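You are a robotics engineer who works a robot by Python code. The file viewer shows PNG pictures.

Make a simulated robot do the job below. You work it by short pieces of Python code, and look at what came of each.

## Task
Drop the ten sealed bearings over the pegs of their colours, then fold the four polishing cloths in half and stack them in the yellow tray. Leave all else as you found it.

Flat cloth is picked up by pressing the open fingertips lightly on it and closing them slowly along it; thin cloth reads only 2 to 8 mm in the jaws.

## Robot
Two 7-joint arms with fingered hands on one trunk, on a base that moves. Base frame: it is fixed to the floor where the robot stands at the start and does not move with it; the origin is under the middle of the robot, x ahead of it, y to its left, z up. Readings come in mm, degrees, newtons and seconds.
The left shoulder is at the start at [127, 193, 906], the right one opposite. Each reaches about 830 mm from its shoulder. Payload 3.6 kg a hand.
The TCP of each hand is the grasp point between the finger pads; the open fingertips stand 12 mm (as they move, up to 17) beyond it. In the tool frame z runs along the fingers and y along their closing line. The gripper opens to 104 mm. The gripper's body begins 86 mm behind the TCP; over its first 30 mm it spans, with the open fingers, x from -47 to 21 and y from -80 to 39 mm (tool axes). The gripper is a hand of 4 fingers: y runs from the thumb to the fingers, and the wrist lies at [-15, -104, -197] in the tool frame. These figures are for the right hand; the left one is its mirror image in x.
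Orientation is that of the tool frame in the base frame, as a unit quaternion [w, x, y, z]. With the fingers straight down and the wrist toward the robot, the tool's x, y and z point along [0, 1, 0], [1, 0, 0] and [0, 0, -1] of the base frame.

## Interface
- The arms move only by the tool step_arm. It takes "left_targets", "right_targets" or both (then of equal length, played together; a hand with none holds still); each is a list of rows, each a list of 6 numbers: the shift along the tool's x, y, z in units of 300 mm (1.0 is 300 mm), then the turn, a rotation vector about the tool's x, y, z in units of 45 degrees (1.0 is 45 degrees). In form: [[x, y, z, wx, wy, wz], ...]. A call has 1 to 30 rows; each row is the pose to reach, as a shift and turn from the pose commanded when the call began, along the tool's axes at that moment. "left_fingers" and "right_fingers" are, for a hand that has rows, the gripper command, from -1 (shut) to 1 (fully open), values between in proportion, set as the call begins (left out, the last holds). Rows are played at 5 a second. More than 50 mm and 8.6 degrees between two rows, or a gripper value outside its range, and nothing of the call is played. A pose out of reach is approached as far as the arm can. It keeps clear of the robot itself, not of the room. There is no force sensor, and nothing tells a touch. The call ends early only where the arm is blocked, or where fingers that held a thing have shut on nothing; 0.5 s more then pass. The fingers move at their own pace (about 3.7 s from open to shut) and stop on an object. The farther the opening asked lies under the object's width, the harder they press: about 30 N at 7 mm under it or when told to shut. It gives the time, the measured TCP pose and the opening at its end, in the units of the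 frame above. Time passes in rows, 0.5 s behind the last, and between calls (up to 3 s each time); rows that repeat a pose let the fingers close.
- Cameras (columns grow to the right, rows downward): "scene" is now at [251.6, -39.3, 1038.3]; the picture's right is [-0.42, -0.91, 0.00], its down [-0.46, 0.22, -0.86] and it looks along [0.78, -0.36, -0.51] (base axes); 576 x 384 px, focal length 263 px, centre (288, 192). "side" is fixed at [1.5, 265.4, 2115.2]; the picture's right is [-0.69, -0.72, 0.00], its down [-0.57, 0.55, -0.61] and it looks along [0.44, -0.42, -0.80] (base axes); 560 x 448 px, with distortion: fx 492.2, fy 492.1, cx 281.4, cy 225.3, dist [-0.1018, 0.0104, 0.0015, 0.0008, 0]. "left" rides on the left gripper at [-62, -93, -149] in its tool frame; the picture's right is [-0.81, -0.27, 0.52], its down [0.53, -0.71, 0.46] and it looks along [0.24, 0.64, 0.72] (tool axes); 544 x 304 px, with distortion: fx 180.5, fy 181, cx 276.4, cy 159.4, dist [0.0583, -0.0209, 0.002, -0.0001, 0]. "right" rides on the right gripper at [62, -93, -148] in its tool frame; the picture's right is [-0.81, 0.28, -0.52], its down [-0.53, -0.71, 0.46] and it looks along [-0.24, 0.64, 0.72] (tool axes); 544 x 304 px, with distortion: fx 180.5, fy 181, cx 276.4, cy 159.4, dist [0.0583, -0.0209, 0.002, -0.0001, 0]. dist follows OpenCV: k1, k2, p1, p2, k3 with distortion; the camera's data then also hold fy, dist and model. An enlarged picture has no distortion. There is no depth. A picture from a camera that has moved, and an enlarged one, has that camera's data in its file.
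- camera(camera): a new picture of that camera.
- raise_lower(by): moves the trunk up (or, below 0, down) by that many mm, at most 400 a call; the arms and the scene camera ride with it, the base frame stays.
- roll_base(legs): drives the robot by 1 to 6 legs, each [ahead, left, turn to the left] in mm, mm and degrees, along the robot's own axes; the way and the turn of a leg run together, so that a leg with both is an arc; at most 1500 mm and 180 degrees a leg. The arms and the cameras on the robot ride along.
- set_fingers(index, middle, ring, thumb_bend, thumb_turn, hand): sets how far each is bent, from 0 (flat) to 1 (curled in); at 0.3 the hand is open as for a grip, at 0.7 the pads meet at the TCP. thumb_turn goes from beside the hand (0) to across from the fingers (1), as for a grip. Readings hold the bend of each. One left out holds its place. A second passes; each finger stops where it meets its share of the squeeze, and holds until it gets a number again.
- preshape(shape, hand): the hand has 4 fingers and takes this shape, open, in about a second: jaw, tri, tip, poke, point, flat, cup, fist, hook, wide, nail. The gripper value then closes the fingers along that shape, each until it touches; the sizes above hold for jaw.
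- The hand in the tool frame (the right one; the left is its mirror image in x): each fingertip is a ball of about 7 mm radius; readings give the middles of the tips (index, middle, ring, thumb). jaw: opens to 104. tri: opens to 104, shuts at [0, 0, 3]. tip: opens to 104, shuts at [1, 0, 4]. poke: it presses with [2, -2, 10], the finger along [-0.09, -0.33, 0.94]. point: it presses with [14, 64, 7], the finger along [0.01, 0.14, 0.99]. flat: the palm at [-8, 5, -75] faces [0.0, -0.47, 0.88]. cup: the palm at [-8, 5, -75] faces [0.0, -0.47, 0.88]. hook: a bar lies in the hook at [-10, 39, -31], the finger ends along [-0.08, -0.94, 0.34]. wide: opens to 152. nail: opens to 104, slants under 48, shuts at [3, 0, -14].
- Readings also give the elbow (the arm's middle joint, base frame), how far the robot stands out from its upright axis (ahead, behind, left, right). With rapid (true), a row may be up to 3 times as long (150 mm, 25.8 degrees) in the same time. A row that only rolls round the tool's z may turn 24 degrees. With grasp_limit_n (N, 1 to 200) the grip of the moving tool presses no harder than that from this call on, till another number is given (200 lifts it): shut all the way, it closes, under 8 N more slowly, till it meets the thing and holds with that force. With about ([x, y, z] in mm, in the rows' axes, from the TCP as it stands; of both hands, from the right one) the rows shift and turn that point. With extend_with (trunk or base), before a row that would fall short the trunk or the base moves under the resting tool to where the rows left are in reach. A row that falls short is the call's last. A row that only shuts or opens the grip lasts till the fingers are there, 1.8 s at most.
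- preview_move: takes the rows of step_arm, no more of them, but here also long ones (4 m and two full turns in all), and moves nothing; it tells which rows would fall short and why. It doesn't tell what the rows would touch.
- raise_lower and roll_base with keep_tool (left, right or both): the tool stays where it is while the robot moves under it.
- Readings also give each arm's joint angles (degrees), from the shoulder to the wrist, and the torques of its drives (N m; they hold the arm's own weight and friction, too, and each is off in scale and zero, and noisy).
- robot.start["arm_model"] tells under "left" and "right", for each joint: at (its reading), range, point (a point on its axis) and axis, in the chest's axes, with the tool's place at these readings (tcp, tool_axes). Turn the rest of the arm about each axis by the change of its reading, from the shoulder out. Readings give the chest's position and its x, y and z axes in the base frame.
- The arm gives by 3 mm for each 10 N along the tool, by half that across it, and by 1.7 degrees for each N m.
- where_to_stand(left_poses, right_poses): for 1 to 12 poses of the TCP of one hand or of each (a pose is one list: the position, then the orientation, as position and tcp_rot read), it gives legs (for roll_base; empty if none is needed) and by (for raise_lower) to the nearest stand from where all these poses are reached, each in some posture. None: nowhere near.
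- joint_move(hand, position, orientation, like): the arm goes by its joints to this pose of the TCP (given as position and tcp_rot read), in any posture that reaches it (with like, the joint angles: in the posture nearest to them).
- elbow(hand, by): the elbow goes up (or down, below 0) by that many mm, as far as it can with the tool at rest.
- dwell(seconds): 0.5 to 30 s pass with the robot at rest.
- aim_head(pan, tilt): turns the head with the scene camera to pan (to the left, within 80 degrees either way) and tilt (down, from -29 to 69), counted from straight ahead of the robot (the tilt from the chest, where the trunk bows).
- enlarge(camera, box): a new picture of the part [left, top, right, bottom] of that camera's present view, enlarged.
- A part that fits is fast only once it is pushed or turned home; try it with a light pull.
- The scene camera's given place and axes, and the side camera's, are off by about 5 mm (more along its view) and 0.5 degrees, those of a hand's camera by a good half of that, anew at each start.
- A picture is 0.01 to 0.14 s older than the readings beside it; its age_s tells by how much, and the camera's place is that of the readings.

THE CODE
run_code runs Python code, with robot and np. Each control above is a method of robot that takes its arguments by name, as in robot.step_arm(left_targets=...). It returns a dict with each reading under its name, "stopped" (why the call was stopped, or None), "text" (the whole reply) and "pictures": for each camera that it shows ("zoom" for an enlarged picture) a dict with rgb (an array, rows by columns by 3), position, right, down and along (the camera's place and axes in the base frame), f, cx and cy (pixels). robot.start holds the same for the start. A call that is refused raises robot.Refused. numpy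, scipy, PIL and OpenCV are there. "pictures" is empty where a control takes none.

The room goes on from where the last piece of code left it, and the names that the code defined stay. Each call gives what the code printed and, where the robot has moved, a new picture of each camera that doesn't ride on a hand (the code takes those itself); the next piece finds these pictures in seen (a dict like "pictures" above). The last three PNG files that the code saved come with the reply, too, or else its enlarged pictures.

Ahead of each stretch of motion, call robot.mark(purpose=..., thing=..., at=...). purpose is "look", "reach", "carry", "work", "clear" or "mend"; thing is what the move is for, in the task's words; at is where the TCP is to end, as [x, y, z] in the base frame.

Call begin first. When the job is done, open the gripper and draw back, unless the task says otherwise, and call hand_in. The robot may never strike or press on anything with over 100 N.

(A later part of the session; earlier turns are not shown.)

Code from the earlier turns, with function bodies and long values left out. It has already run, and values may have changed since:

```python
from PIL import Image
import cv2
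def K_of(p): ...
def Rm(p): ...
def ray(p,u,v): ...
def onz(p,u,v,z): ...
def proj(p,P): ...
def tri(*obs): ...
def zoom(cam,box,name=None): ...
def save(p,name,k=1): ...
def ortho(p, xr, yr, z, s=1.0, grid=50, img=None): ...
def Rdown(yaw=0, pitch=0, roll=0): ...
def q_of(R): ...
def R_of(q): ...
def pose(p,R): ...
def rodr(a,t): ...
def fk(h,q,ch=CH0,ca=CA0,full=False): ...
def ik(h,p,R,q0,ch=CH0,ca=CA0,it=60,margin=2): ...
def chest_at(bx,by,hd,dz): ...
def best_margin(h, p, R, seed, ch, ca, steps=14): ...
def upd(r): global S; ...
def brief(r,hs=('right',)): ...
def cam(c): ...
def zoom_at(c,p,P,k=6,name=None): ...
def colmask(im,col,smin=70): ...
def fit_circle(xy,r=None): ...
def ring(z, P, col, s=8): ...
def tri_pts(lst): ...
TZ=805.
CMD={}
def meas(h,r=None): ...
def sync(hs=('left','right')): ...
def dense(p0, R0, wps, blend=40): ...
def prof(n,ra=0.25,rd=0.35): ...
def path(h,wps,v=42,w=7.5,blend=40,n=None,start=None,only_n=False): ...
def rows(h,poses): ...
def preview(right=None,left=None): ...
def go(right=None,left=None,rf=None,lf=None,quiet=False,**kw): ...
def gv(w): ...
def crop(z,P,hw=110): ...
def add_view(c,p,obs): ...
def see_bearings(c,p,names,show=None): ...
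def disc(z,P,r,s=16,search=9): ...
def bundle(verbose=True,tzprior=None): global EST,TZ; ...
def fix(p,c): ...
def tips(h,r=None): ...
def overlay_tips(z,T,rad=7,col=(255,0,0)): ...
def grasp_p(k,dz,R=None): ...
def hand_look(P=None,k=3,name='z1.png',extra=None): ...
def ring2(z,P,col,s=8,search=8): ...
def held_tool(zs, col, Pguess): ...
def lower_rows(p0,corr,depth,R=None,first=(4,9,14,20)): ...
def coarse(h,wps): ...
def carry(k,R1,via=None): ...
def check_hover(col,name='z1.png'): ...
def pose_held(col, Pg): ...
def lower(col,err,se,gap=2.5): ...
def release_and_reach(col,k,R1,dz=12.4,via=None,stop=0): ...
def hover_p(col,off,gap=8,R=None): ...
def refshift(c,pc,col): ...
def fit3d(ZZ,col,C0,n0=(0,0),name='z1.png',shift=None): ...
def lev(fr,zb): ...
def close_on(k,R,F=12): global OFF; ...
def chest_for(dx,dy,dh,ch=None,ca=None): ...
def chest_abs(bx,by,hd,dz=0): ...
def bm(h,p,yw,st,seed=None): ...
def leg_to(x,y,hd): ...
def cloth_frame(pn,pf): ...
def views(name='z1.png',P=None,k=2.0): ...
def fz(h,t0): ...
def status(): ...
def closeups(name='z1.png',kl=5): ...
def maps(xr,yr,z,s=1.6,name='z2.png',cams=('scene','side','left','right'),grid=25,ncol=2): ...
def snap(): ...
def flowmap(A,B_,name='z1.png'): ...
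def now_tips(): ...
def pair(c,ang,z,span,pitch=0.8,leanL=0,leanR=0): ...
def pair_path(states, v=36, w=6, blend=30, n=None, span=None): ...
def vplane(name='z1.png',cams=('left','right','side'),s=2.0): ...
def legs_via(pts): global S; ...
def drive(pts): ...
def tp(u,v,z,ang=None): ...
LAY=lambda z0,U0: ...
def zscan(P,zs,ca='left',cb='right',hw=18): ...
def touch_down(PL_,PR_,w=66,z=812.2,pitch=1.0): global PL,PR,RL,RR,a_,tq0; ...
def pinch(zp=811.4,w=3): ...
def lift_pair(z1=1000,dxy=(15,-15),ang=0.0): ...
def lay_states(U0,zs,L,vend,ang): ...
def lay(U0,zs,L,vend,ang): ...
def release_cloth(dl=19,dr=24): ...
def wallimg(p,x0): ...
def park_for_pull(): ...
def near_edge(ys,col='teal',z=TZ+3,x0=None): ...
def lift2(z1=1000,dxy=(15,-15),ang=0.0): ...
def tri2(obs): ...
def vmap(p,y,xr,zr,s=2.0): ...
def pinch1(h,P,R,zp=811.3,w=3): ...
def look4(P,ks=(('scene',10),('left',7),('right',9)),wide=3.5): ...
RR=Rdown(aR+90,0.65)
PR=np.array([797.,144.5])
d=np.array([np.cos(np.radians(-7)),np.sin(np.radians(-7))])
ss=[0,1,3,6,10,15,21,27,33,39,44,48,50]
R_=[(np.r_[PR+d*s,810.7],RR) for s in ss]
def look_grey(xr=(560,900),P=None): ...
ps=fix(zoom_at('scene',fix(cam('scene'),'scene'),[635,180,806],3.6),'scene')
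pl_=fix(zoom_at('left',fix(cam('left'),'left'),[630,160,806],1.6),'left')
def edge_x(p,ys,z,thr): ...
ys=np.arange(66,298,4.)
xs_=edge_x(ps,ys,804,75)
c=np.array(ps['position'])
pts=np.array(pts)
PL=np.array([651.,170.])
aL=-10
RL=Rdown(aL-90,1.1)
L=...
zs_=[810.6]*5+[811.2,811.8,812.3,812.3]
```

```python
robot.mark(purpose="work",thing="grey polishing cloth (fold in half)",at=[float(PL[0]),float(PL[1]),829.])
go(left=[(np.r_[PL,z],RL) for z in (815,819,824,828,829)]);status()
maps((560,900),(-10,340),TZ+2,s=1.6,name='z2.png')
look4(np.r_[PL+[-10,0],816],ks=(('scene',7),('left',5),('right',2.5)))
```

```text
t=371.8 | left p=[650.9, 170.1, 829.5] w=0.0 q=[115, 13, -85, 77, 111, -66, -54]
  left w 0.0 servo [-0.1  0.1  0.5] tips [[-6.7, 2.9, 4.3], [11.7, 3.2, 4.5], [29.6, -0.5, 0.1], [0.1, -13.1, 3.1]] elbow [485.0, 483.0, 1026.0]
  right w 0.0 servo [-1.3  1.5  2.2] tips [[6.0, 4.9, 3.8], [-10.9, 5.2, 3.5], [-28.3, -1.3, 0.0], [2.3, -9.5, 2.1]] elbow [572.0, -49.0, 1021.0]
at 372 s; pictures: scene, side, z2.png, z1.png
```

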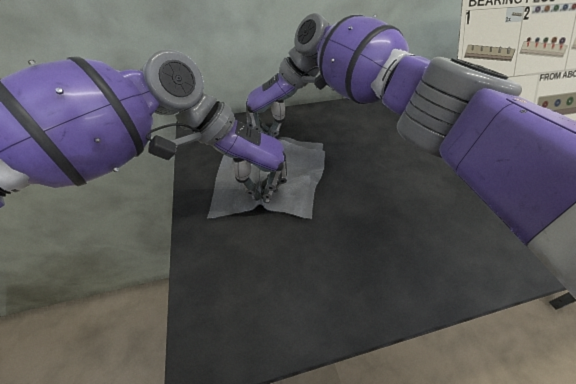

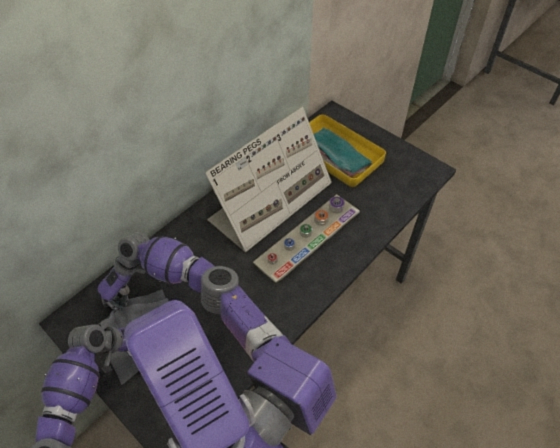

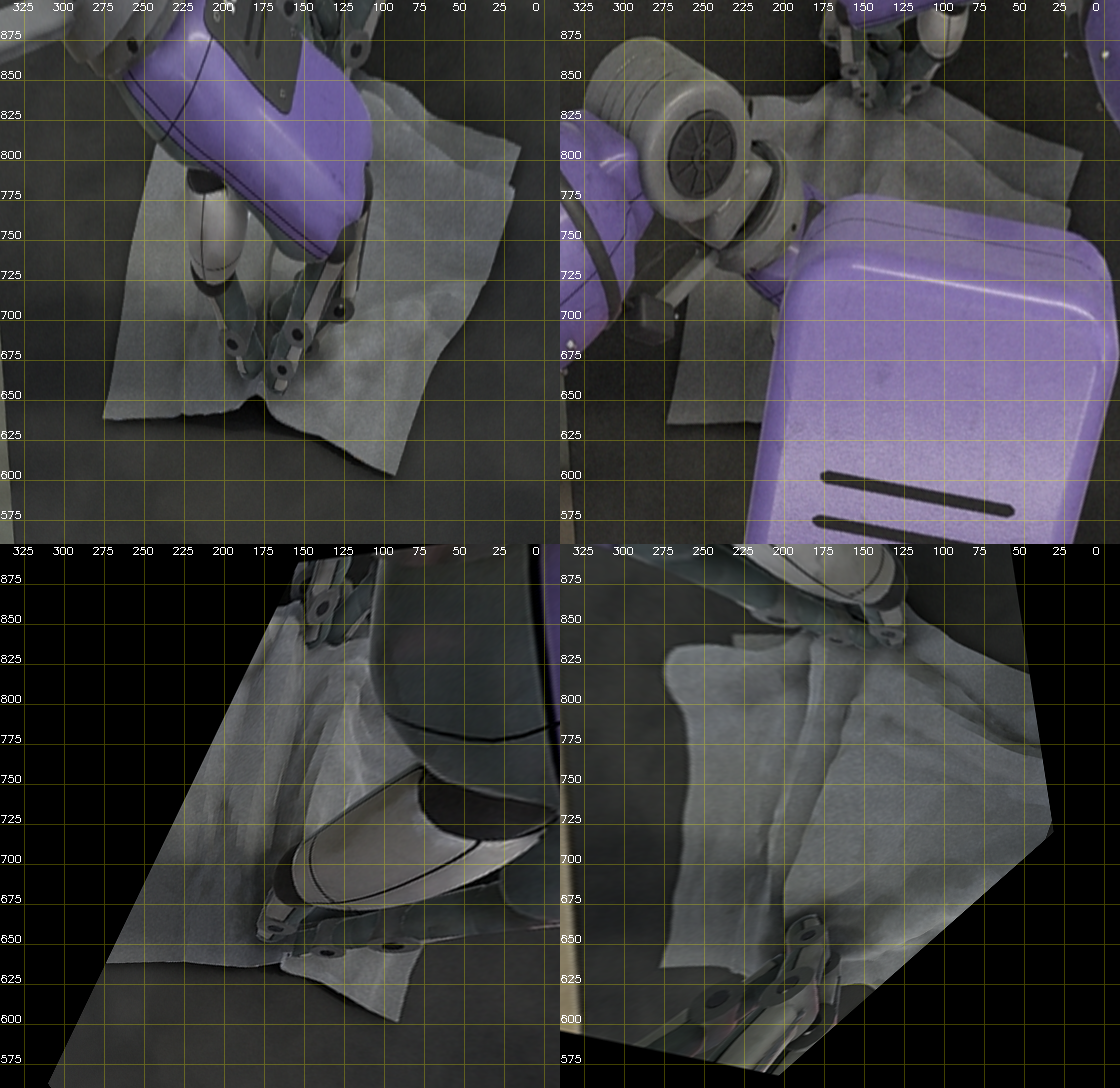

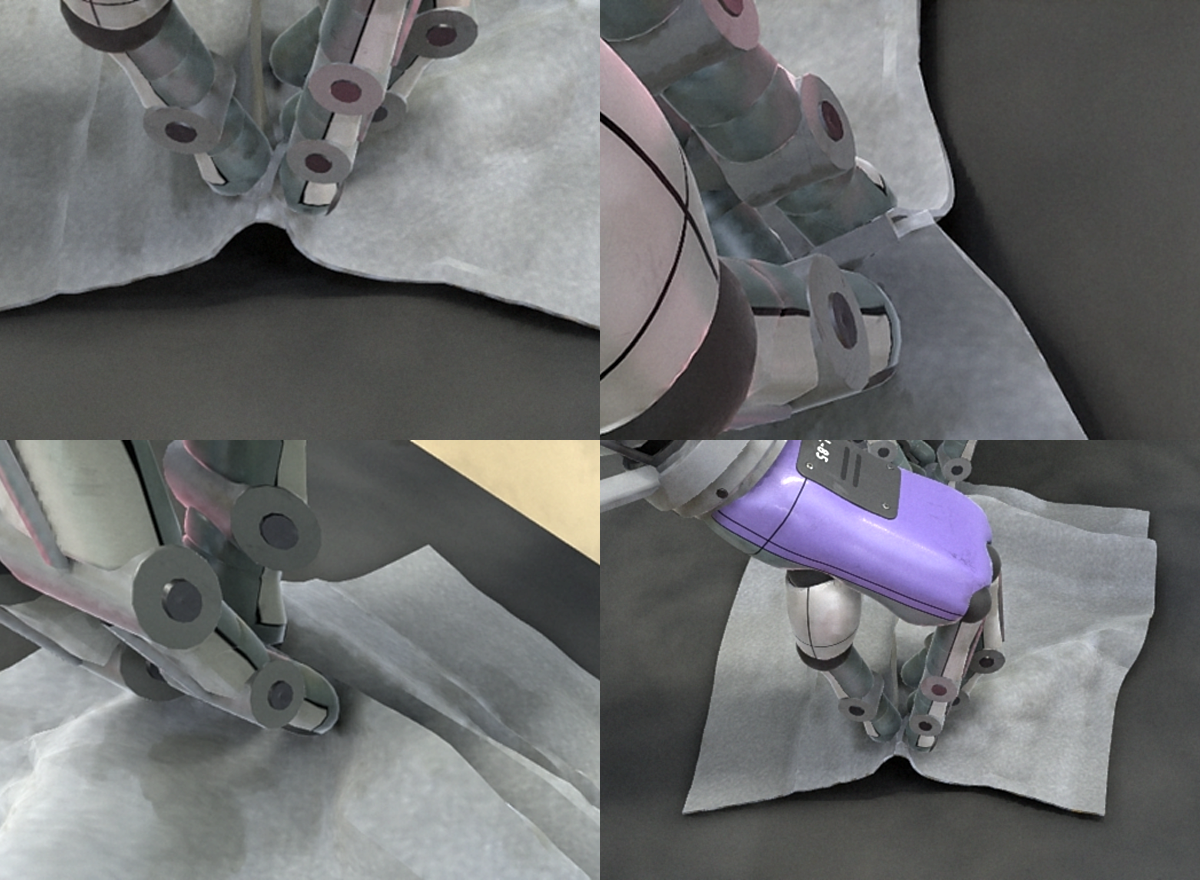

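```python
pr,Rr=CMD['right'];pl,Rl=CMD['left']
dd=np.array([np.cos(np.radians(-9)),np.sin(np.radians(-9))])
PL2=PL-62*dd
R_=[(np.r_[pr[:2],814],Rr),(np.r_[pr[:2],821],Rr),(np.r_[pr[:2],832],Rr)]
R_+=path('right',[(np.r_[pr[:2]+[-8,1],852],Rr),(np.r_[795,146,858],Rdown(81,1.1))],v=20,blend=15,n=9,start=R_[-1])
L=[(pl,Rl)]*2+path('left',[(np.r_[PL-14*dd,855],RL),(np.r_[PL2,868],RL)],v=14,blend=15,n=10)
r=preview(left=L,right=R_);assert 'every row' in r['text']
robot.mark(purpose="work",thing="grey polishing cloth (draw it smooth)",at=[float(x) for x in L[-1][0]])
go(left=L,right=R_,rf=gv(42),grasp_limit_n=200);status()
def look_far():
    maps((520,880),(-10,340),TZ+2,s=1.6,name='z2.png')
    ims=[];Pr=np.r_[meas('right')[0][:2],808];Pl=meas('left')[0]-[0,0,20]
    for c,k,PP in (('right',1.6,Pr),('left',3,Pr),('scene',3,Pl),('side',8,Pr)):
        z=zoom_at(c,fix(cam(c),c),PP,k);im=z['rgb'];h_=int(760*im.shape[0]/im.shape[1]);im=cv2.resize(im,(760,h_),interpolation=cv2.INTER_CUBIC);ims.append(np.clip(im[(h_-424)//2:][:424].astype(float)*1.7,0,255).astype(np.uint8))
    Image.fromarray(np.vstack([np.hstack(ims[:2]),np.hstack(ims[2:])])).save('z1.png')
look_far()
```

```text
every row is in reach
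left fingertips at the last pose, as now bent (base frame): [[582.0, 178.0, 864.0], [601.0, 175.0, 864.0], [618.0, 176.0, 868.0], [592.0, 193.0, 865.0]]
right fingertips at the last pose, as now bent (base frame): [[790.0, 152.0, 854.0], [806.0, 150.0, 854.0], [822.0, 141.0, 858.0], [790.0, 138.0, 855.0]]
t=374.5 | left p=[589.5, 180.0, 868.4] w=0.0 q=[118, 22, -84, 97, 109, -64, -42] | right p=[794.6, 146.4, 857.7] w=41.6 q=[112, 40, -73, 70, 104, -68, -46]
  left w 0.0 servo [-0.3  0.3  0.4] tips [[-6.7, 2.9, 4.3], [11.7, 3.2, 4.5], [29.6, -0.5, 0.1], [0.1, -13.1, 3.1]] elbow [468.0, 528.0, 1046.0]
  right w 41.6 servo [-0.4  0.4 -0.3] tips [[5.4, 29.7, 5.0], [-10.8, 28.2, 4.1], [-26.9, 28.5, 0.0], [-0.1, -28.9, 2.6]] elbow [552.0, -121.0, 1030.0]
at 375 s; pictures: scene, side, z2.png, z1.png
```

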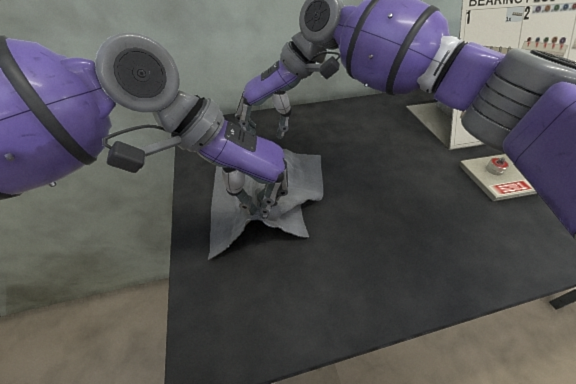

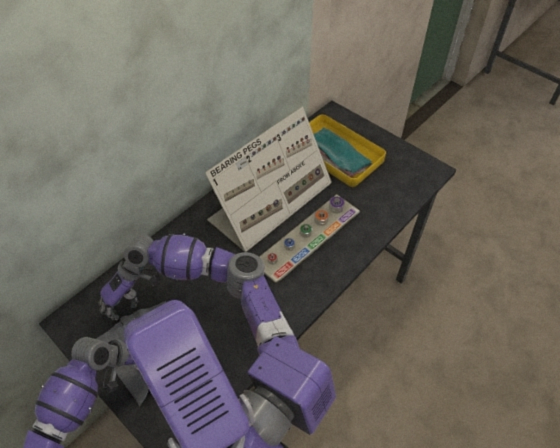

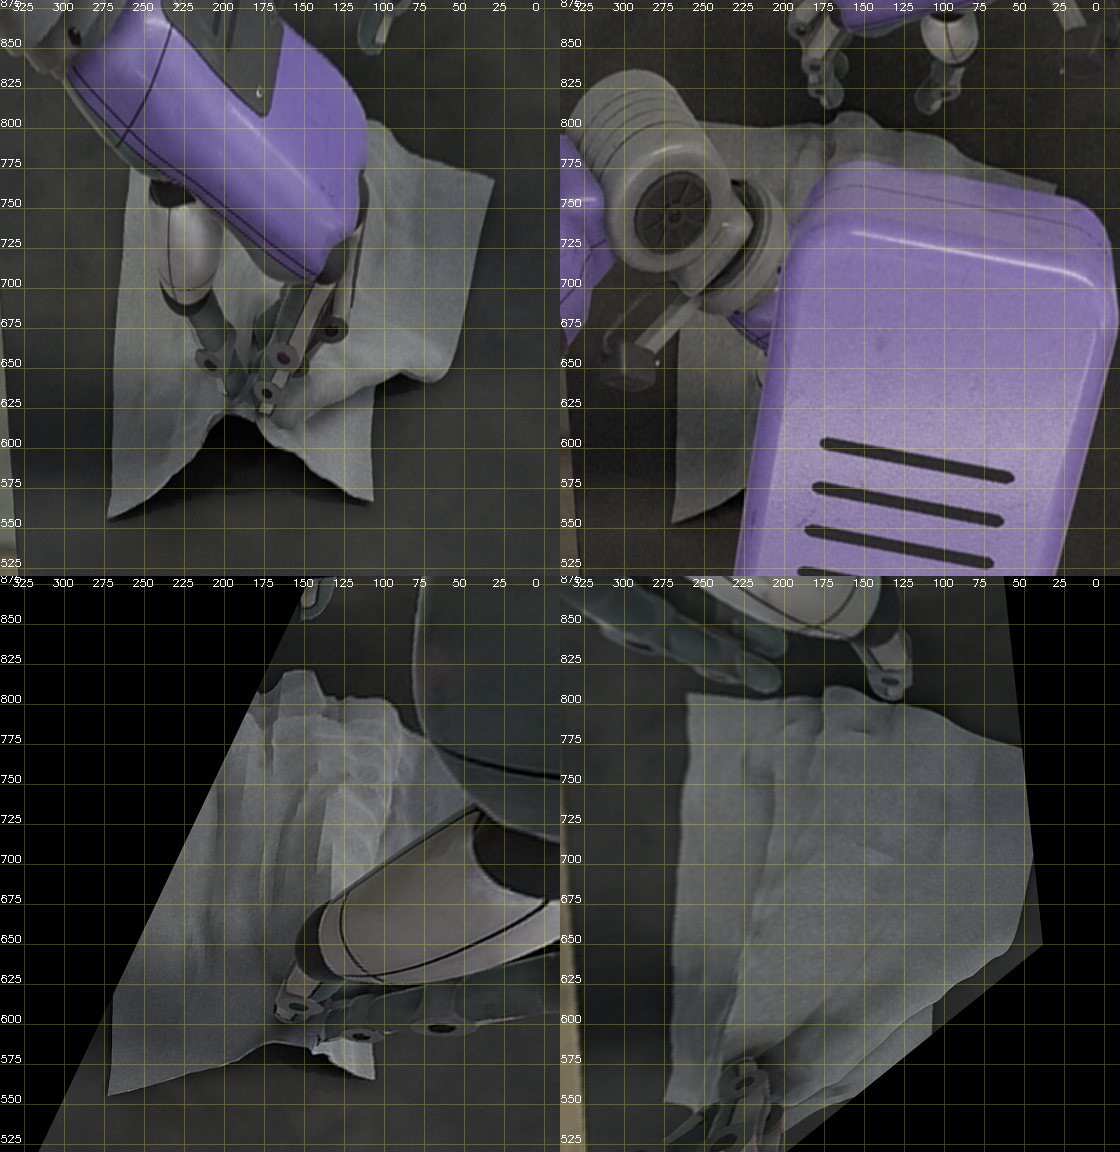

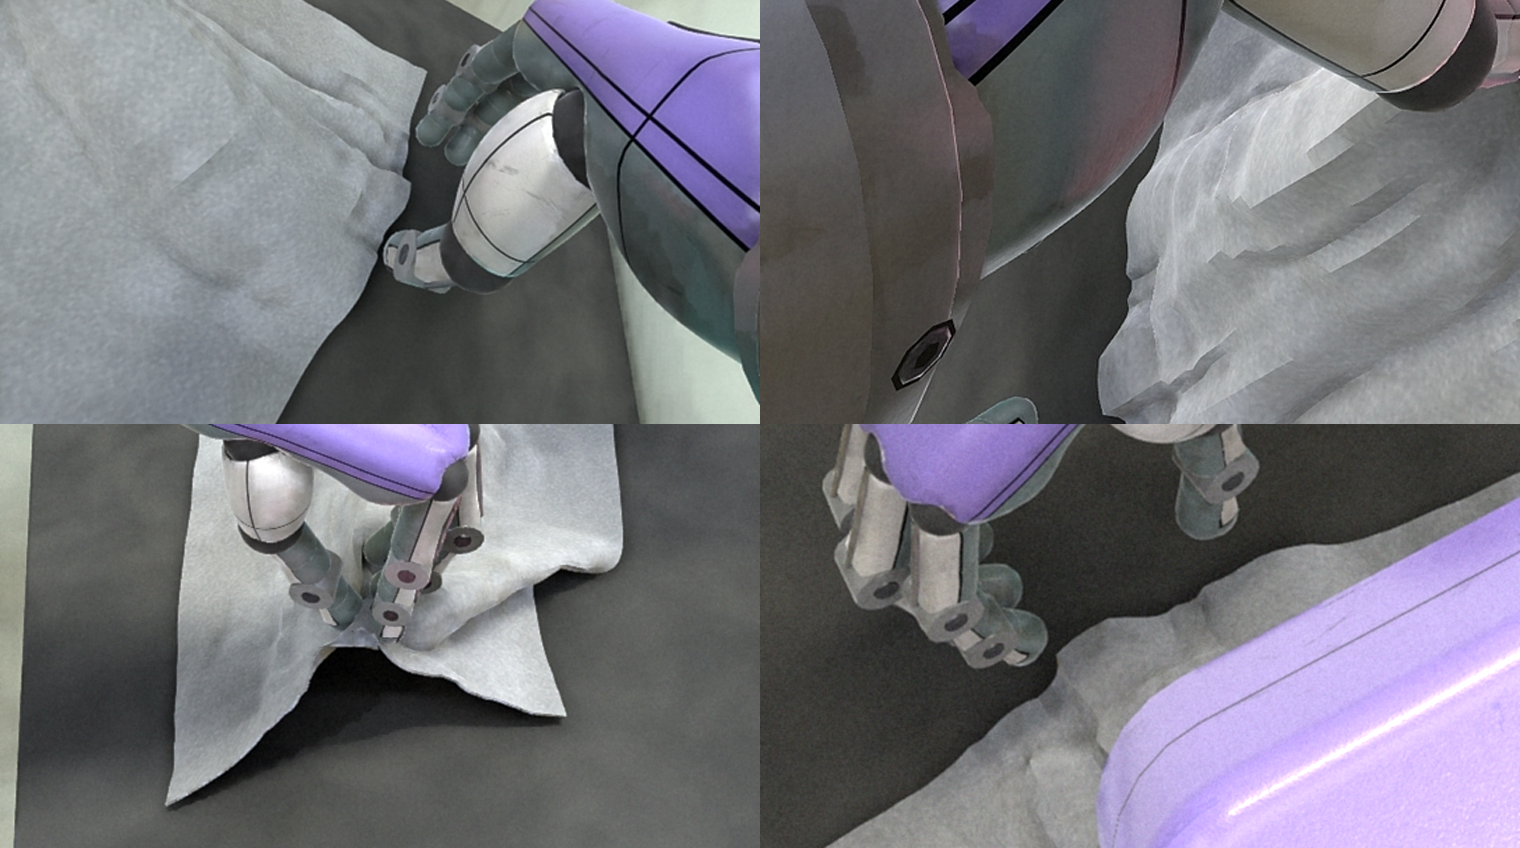

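```python
PR=np.array([777.,148.]);RR=Rdown(80,1.4)
robot.mark(purpose="reach",thing="grey polishing cloth",at=[float(PR[0]),float(PR[1]),812.])
R_=path('right',[(np.r_[PR,840],RR),(np.r_[PR,820],RR)],v=20,blend=15,n=5)+[(np.r_[PR,815],RR),(np.r_[PR,812],RR),(np.r_[PR,810.6],RR)]
L=path('left',[(np.r_[PL2,848],RL)],v=20,n=len(R_)-2)
go(left=L,right=R_,grasp_limit_n=200);status()
print('tip heights',(tips('right')[:,2]-TZ).round(1), tips('right')[:,:2].round().tolist())
zs_=[810.5]*5+[811.1,811.7,812.2,812.2]
go(right=[(np.r_[PR,z],RR) for z in zs_],rf=gv(3),grasp_limit_n=200);status()
maps((520,880),(-10,340),TZ+2,s=1.6,name='z2.png')
ims=[];Pr=meas('right')[0]-[5,0,5]
for c,k,PP in (('right',4,Pr),('left',6,Pr),('side',14,Pr),('right',1.5,Pr-[60,0,0])):
    z=zoom_at(c,fix(cam(c),c),PP,k);im=z['rgb'];h_=int(760*im.shape[0]/im.shape[1]);im=cv2.resize(im,(760,h_),interpolation=cv2.INTER_CUBIC);ims.append(np.clip(im[(h_-424)//2:][:424].astype(float)*1.8,0,255).astype(np.uint8))
Image.fromarray(np.vstack([np.hstack(ims[:2]),np.hstack(ims[2:])])).save('z1.png')
```

```text
t=376.2 | left p=[589.4, 180.1, 848.4] w=0.0 q=[116, 22, -85, 97, 108, -63, -43] | right p=[776.4, 149.0, 813.3] w=41.8 q=[107, 42, -73, 76, 102, -62, -44]
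  left w 0.0 servo [-0.4  0.4  0.4] tips [[-6.7, 2.9, 4.3], [11.7, 3.2, 4.5], [29.6, -0.5, 0.1], [0.1, -13.1, 3.1]] elbow [467.0, 528.0, 1034.0]
  right w 41.8 servo [-0.6  1.   2.7] tips [[5.4, 29.7, 5.0], [-10.8, 28.2, 4.1], [-26.9, 28.5, 0.0], [-0.1, -28.9, 2.6]] elbow [541.0, -135.0, 1007.0]
tip heights [ 6.9  7.8 11.9  7.9] [[776.0, 179.0], [792.0, 175.0], [808.0, 173.0], [772.0, 121.0]]
t=379.7 | right p=[776.5, 149.0, 813.7] w=0.0 q=[107, 42, -73, 76, 102, -62, -44]
  left w 0.0 servo [-0.4  0.4  0.4] tips [[-6.7, 2.9, 4.3], [11.7, 3.2, 4.5], [29.6, -0.5, 0.1], [0.1, -13.1, 3.1]] elbow [467.0, 528.0, 1034.0]
  right w 0.0 servo [-0.5  1.   1.5] tips [[5.4, -1.8, 2.0], [-12.5, 0.8, 5.8], [-28.0, 0.1, 1.1], [0.0, -14.8, 3.3]] elbow [541.0, -135.0, 1007.0]
at 380 s; pictures: scene, side, z2.png, z1.png
```

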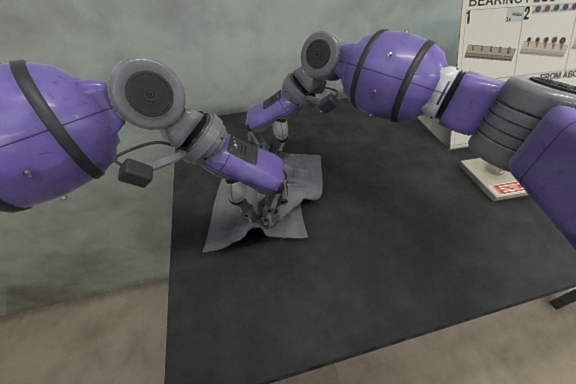

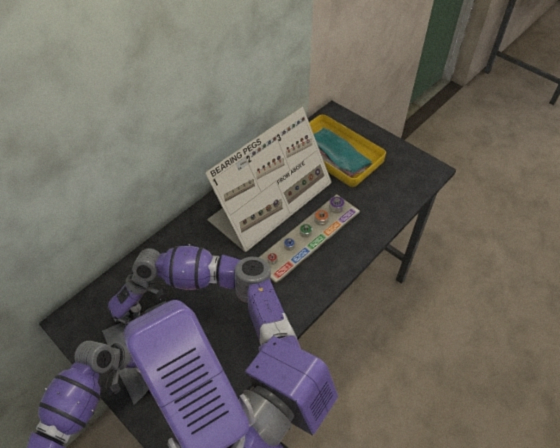

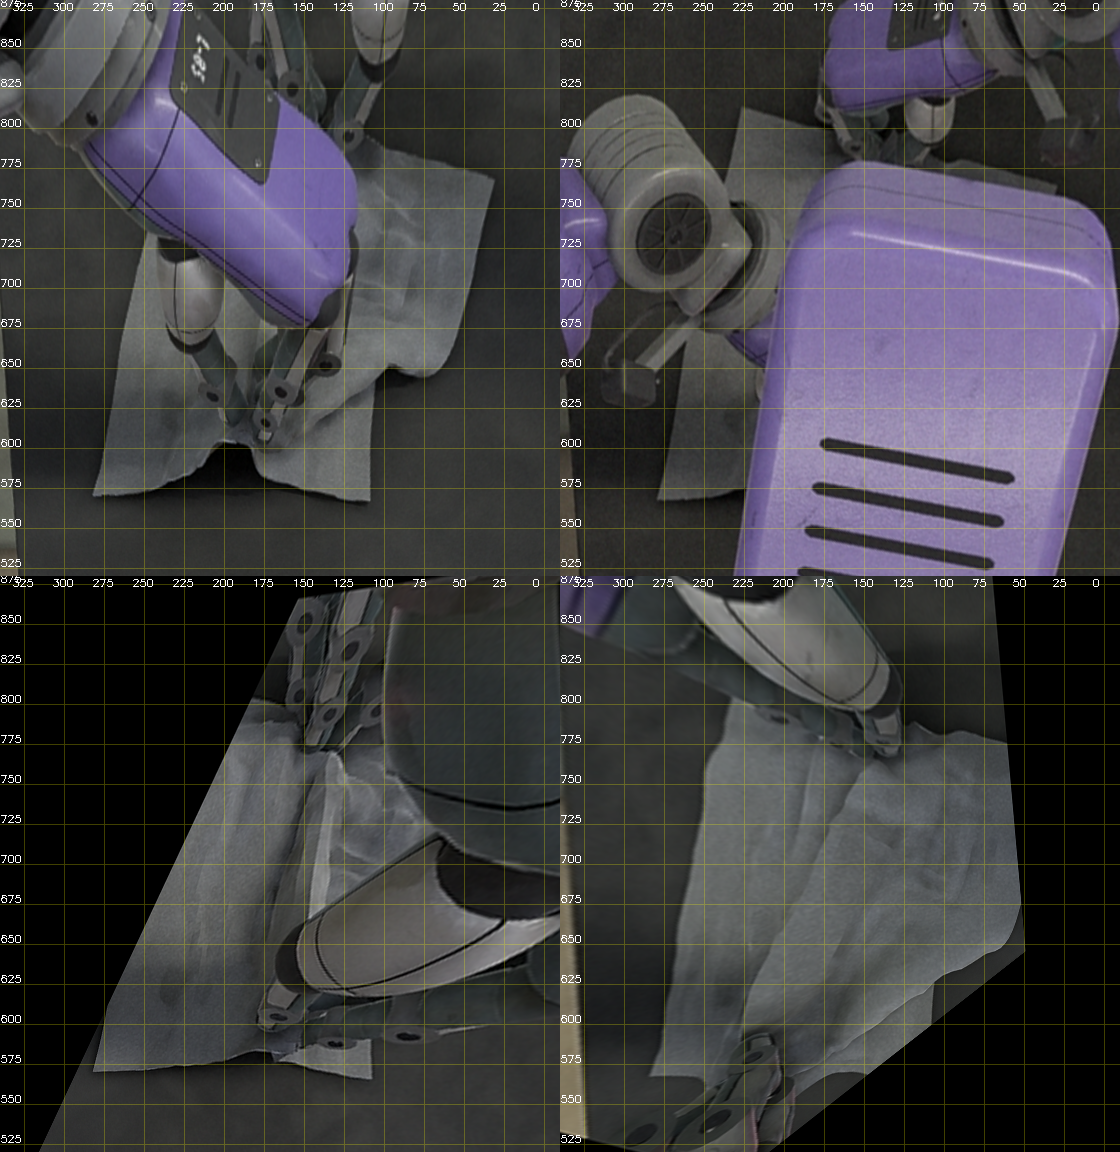

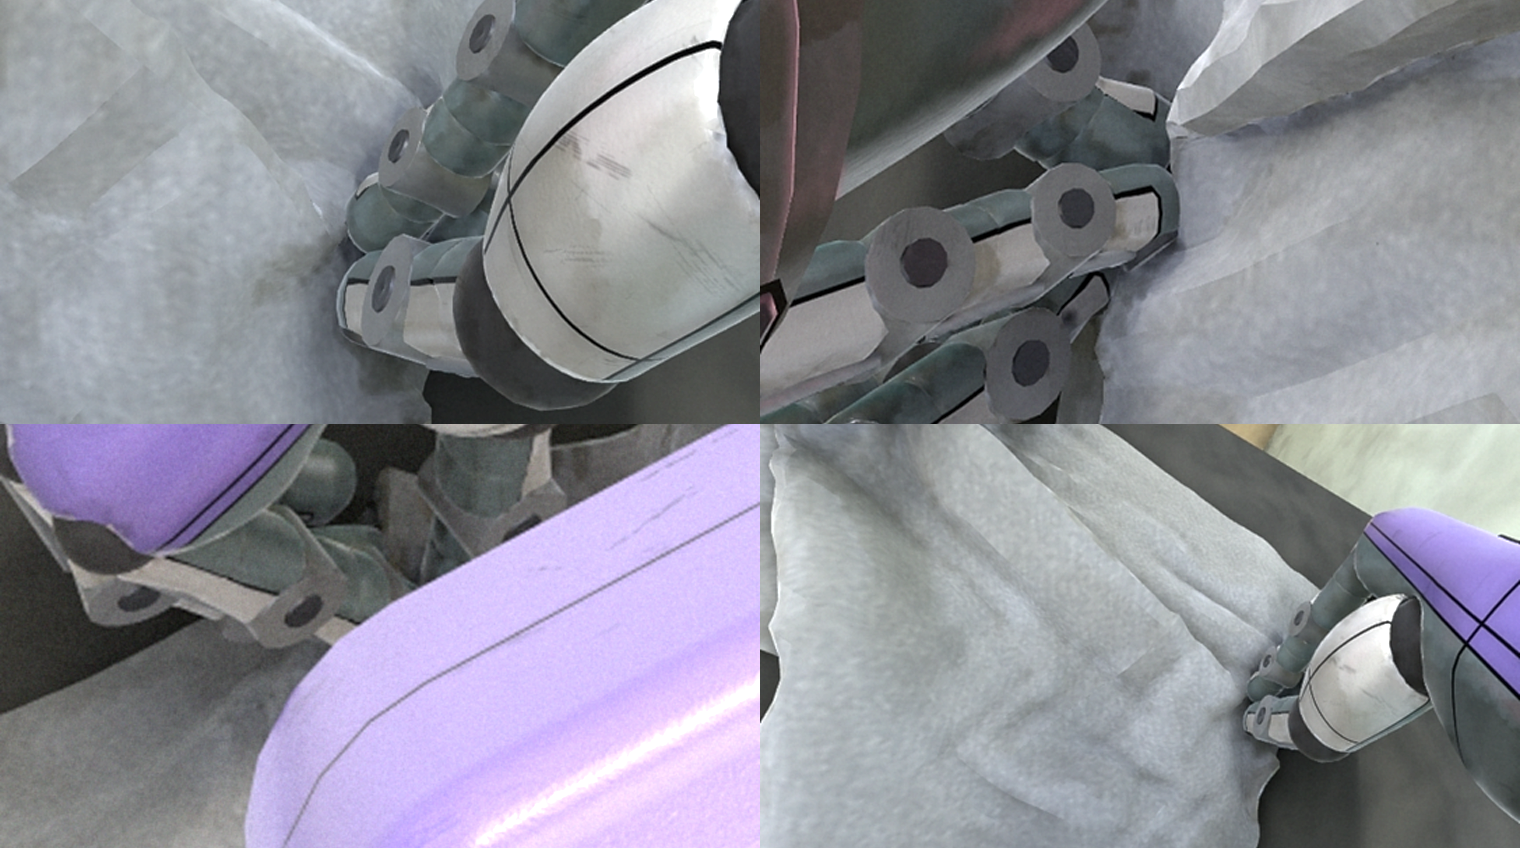

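```python
robot.mark(purpose="work",thing="grey polishing cloth (fold in half)",at=[float(PR[0]),float(PR[1]),829.])
go(right=[(np.r_[PR,z],RR) for z in (815,819,824,828,829)]);status()
def look_r(dz=12):
    maps((520,880),(-10,340),TZ+2,s=1.6,name='z2.png')
    ims=[];Pr=meas('right')[0]-[5,0,dz]
    for c,k,PP in (('right',3.5,Pr),('left',5,Pr),('side',12,Pr),('right',1.5,Pr-[60,0,0])):
        z=zoom_at(c,fix(cam(c),c),PP,k);im=z['rgb'];h_=int(760*im.shape[0]/im.shape[1]);im=cv2.resize(im,(760,h_),interpolation=cv2.INTER_CUBIC);ims.append(np.clip(im[(h_-424)//2:][:424].astype(float)*1.8,0,255).astype(np.uint8))
    Image.fromarray(np.vstack([np.hstack(ims[:2]),np.hstack(ims[2:])])).save('z1.png')
look_r()
```

```text
t=381.0 | right p=[776.7, 148.7, 828.8] w=0.0 q=[108, 42, -72, 76, 102, -64, -43]
  left w 0.0 servo [-0.3  0.5  0.4] tips [[-6.7, 2.9, 4.3], [11.7, 3.2, 4.5], [29.6, -0.5, 0.1], [0.1, -13.1, 3.1]] elbow [467.0, 528.0, 1034.0]
  right w 0.0 servo [-0.3  0.7 -0.2] tips [[5.3, 0.6, 2.7], [-10.5, -1.5, 4.1], [-28.0, 0.1, 1.1], [0.3, -13.8, 2.5]] elbow [542.0, -136.0, 1013.0]
at 381 s; pictures: scene, side, z2.png, z1.png
```

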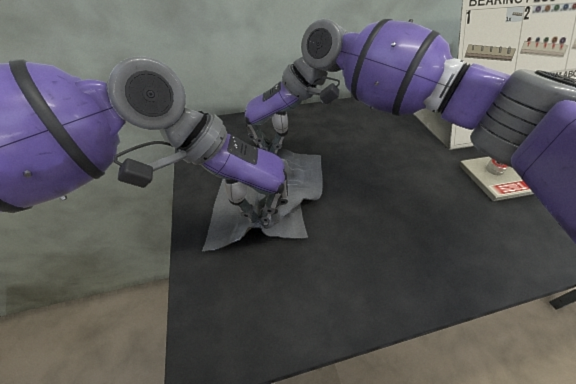

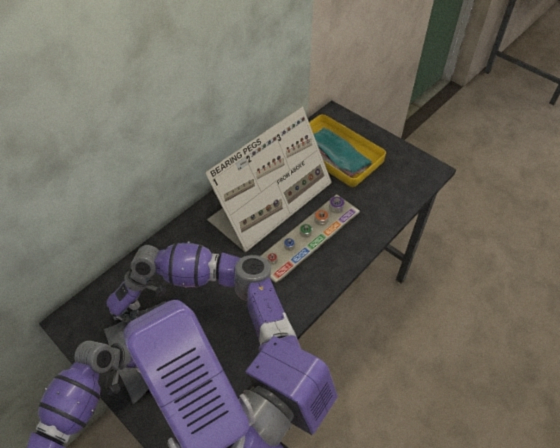

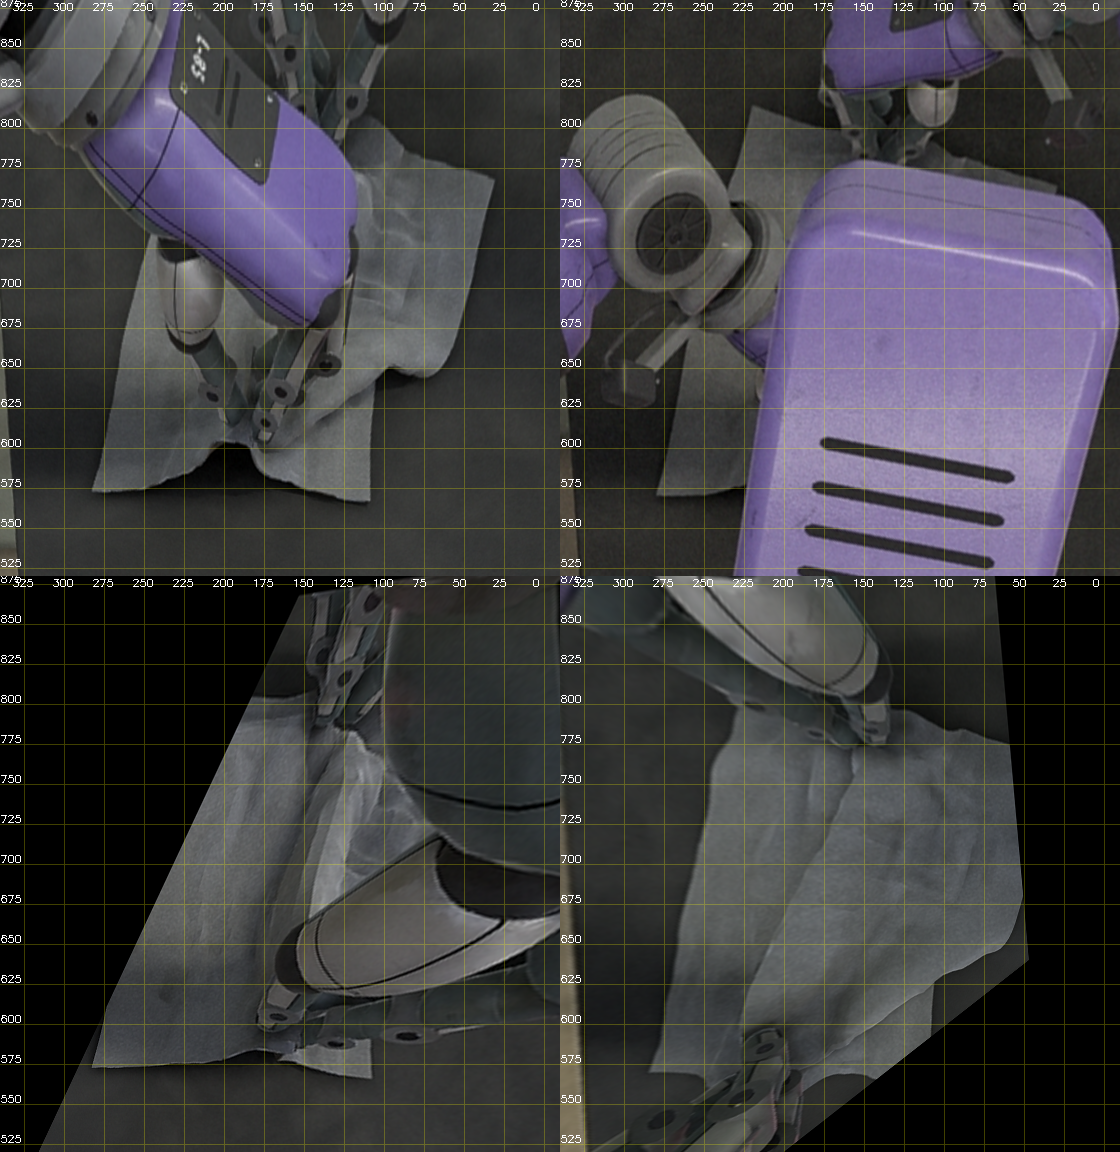

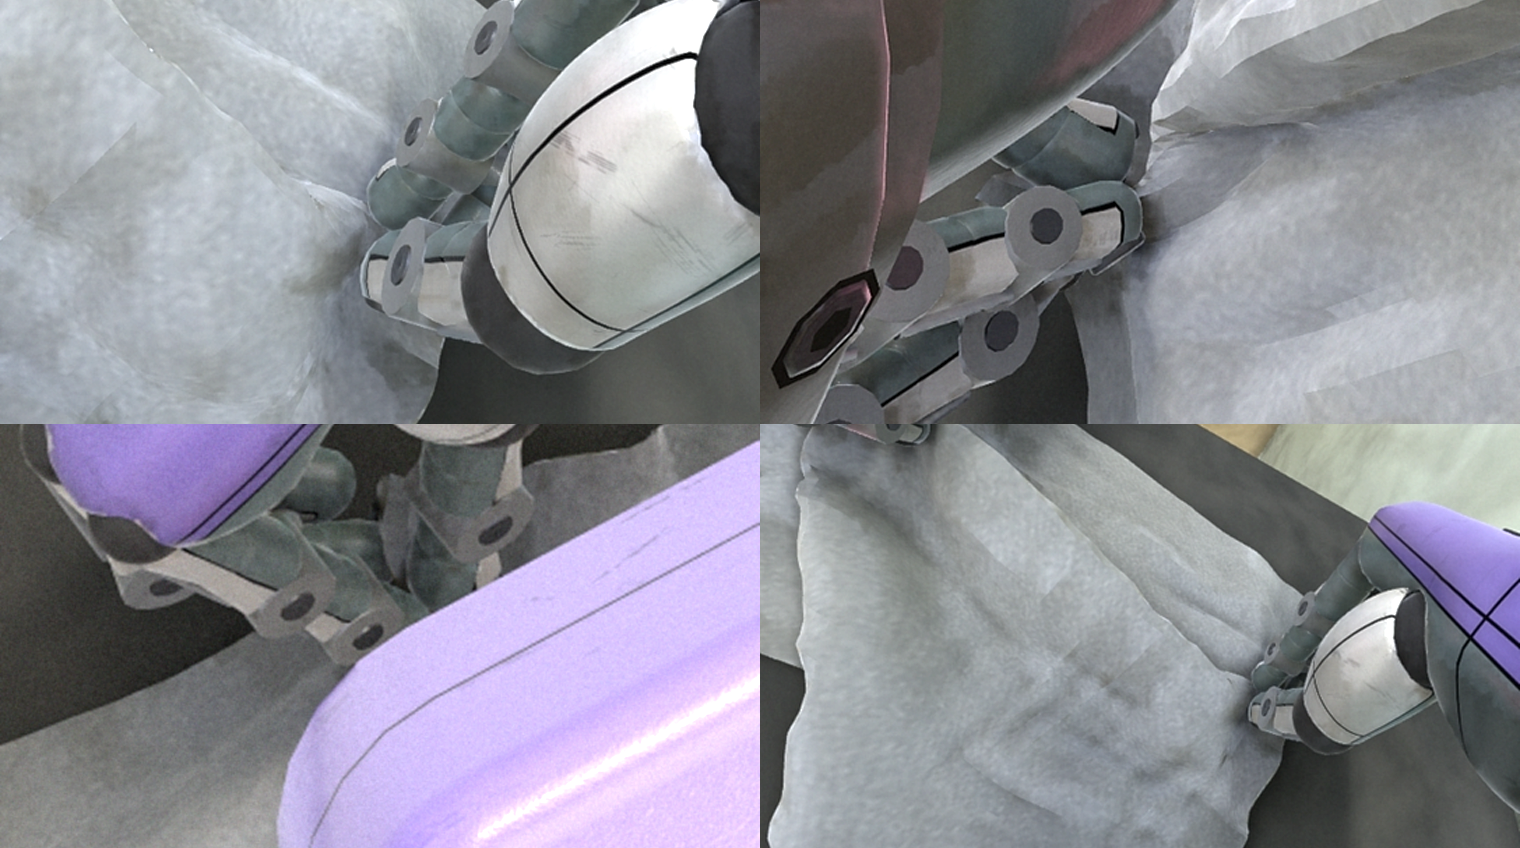

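```python
pl,Rl=CMD['left'];pr,Rr=CMD['right']
zz=np.array([834,842,853,867,883,900,916,929,937,940.])
R_=[(np.r_[pr[:2],z],Rr) for z in zz];L=[(np.r_[pl[:2],max(z,848+(z-829)*0.35)],Rl) for z in zz]
robot.mark(purpose="work",thing="grey polishing cloth (fold in half)",at=[float(pr[0]),float(pr[1]),940.])
go(left=L,right=R_);status()
def look_hang():
    ims=[];c0=(meas('left')[0]+meas('right')[0])/2
    for c,k,PP in (('left',1.5,c0-[30,0,50]),('right',1.5,c0-[-30,0,50]),('scene',2.6,c0-[70,0,50]),('side',5,c0-[0,0,50])):
        z=zoom_at(c,fix(cam(c),c),PP,k);im=z['rgb'];h_=int(760*im.shape[0]/im.shape[1]);im=cv2.resize(im,(760,h_),interpolation=cv2.INTER_CUBIC);ims.append(np.clip(im[(h_-424)//2:][:424].astype(float)*1.5,0,255).astype(np.uint8))
    Image.fromarray(np.vstack([np.hstack(ims[:2]),np.hstack(ims[2:])])).save('z1.png')
look_hang()
```

```text
t=383.2 | left p=[589.9, 180.3, 940.8] w=0.0 q=[125, 21, -80, 96, 115, -70, -39] | right p=[776.5, 148.0, 940.2] w=0.0 q=[119, 42, -70, 76, 105, -74, -37]
  left w 0.0 servo [0.1 0.6 0.8] tips [[-6.7, 2.9, 4.3], [11.7, 3.2, 4.5], [29.6, -0.5, 0.1], [0.1, -13.1, 3.1]] elbow [471.0, 525.0, 1083.0]
  right w 0.0 servo [-0.5  0.   0.2] tips [[5.3, 0.6, 2.7], [-10.5, -1.5, 4.1], [-28.0, 0.1, 1.1], [0.7, -13.6, 2.9]] elbow [550.0, -133.0, 1063.0]
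at 384 s; pictures: scene, side, z1.png
```

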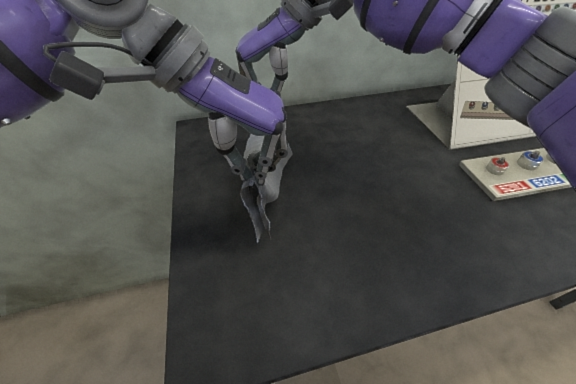

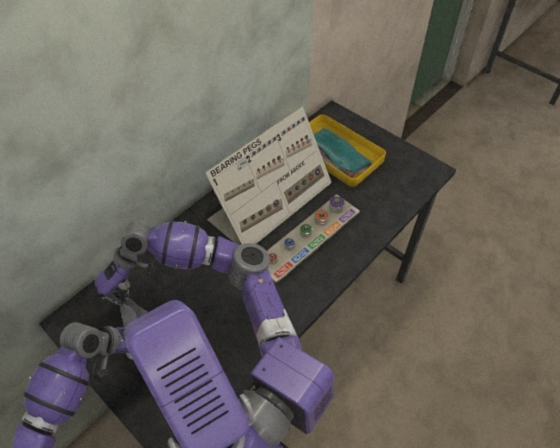

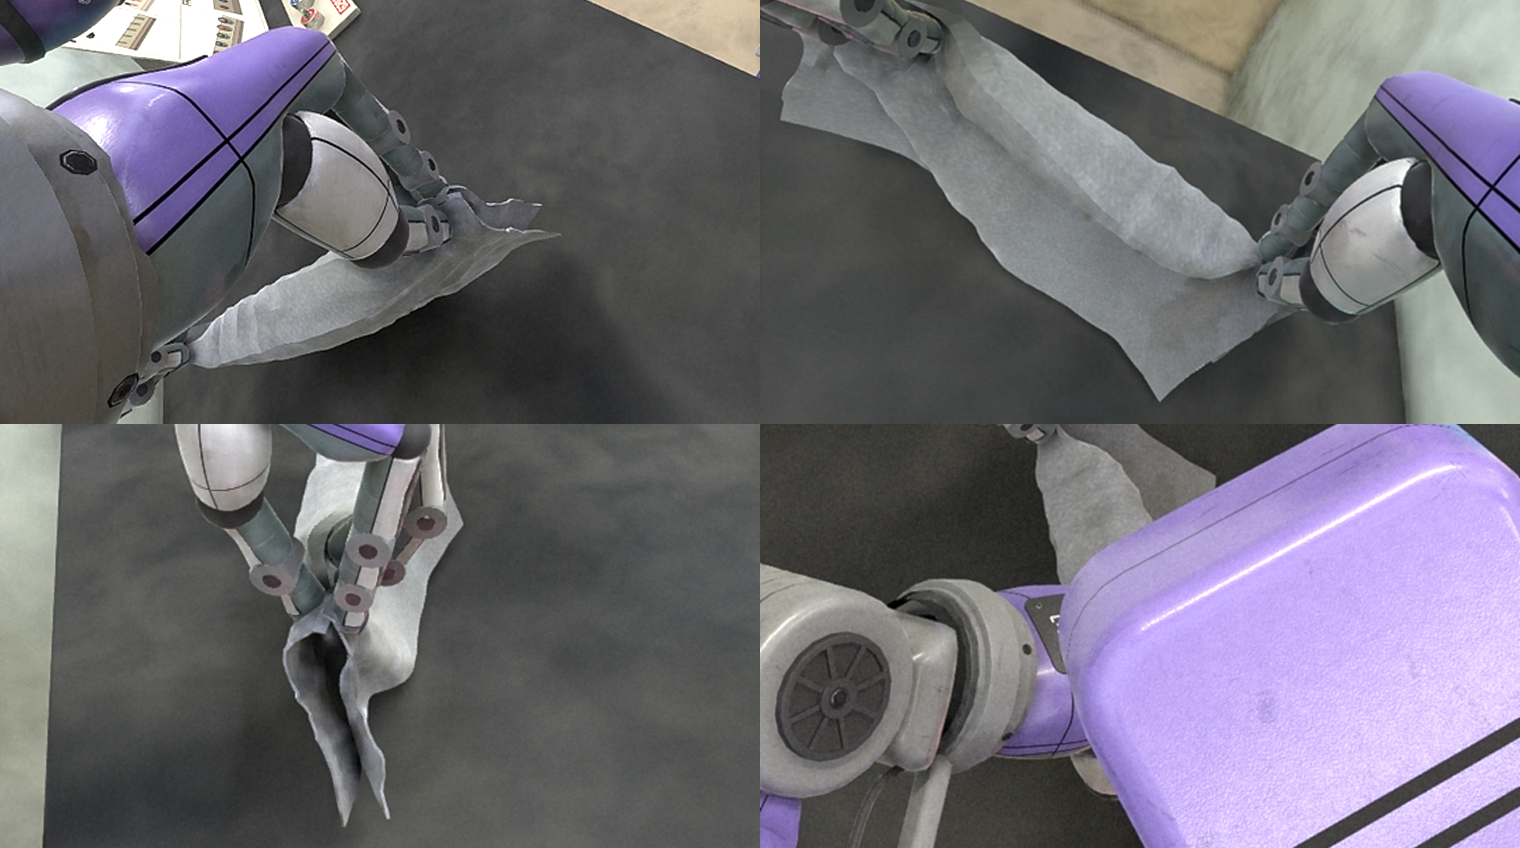

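```python
c0=(meas('left')[0]+meas('right')[0])/2
Z={}
for c,k,PP in (('left',1.5,c0-[30,0,50]),('right',1.5,c0-[-30,0,50]),('scene',2.6,c0-[70,0,50]),('side',5,c0-[0,0,50])):
    Z[c]=fix(zoom_at(c,cam(c),PP,k),c)
def pix(c,u,v):
    # u,v in the 760x424 tile
    im=Z[c]['rgb'];s=760/im.shape[1];h_=int(760*im.shape[0]/im.shape[1]);return np.array([(u+0.5)/s-0.5,(v+(h_-424)//2+0.5)/s-0.5])
def rayd(p,uv):
    d=np.array(p['along'])+np.array(p['right'])*(uv[0]-p['cx'])/p['f']+np.array(p['down'])*(uv[1]-p['cy'])/p['f'];return np.array(p['position']),np.array(p['position'])+d
def T(*obs):
    o=[rayd(Z[c],pix(c,u,v)) for c,u,v in obs];P=tri2(o)
    return P.round(1),[round(float(np.linalg.norm(np.cross(P-a,(b-a)/np.linalg.norm(b-a)))),1) for a,b in o]
print('far-right',T(('right',399,401),('scene',463,101),('side',455,52)))
print('near-left',T(('left',560,235),('scene',344,402)))
print('near-right',T(('left',542,205),('scene',388,396),('right',21,120)))
ims=[]
for c,k,PP in (('left',3.5,[790,150,850]),('side',12,[790,150,860]),('scene',6,[790,140,850]),('right',3,[790,140,850])):
    z=zoom_at(c,fix(cam(c),c),PP,k);im=z['rgb'];h_=int(760*im.shape[0]/im.shape[1]);im=cv2.resize(im,(760,h_),interpolation=cv2.INTER_CUBIC);ims.append(np.clip(im[(h_-424)//2:][:424].astype(float)*1.8,0,255).astype(np.uint8))
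Image.fromarray(np.vstack([np.hstack(ims[:2]),np.hstack(ims[2:])])).save('z1.png')
```

```text
far-right (array([777.9,  97.4, 804.7]), [1.3, 1.0, 2.2])
near-left (array([553.1, 193.9, 834.5]), [1.2, 1.2])
near-right (array([550.1, 174. , 838.7]), [1.8, 1.8, 0.6])
at 384 s; pictures: z1.png
```

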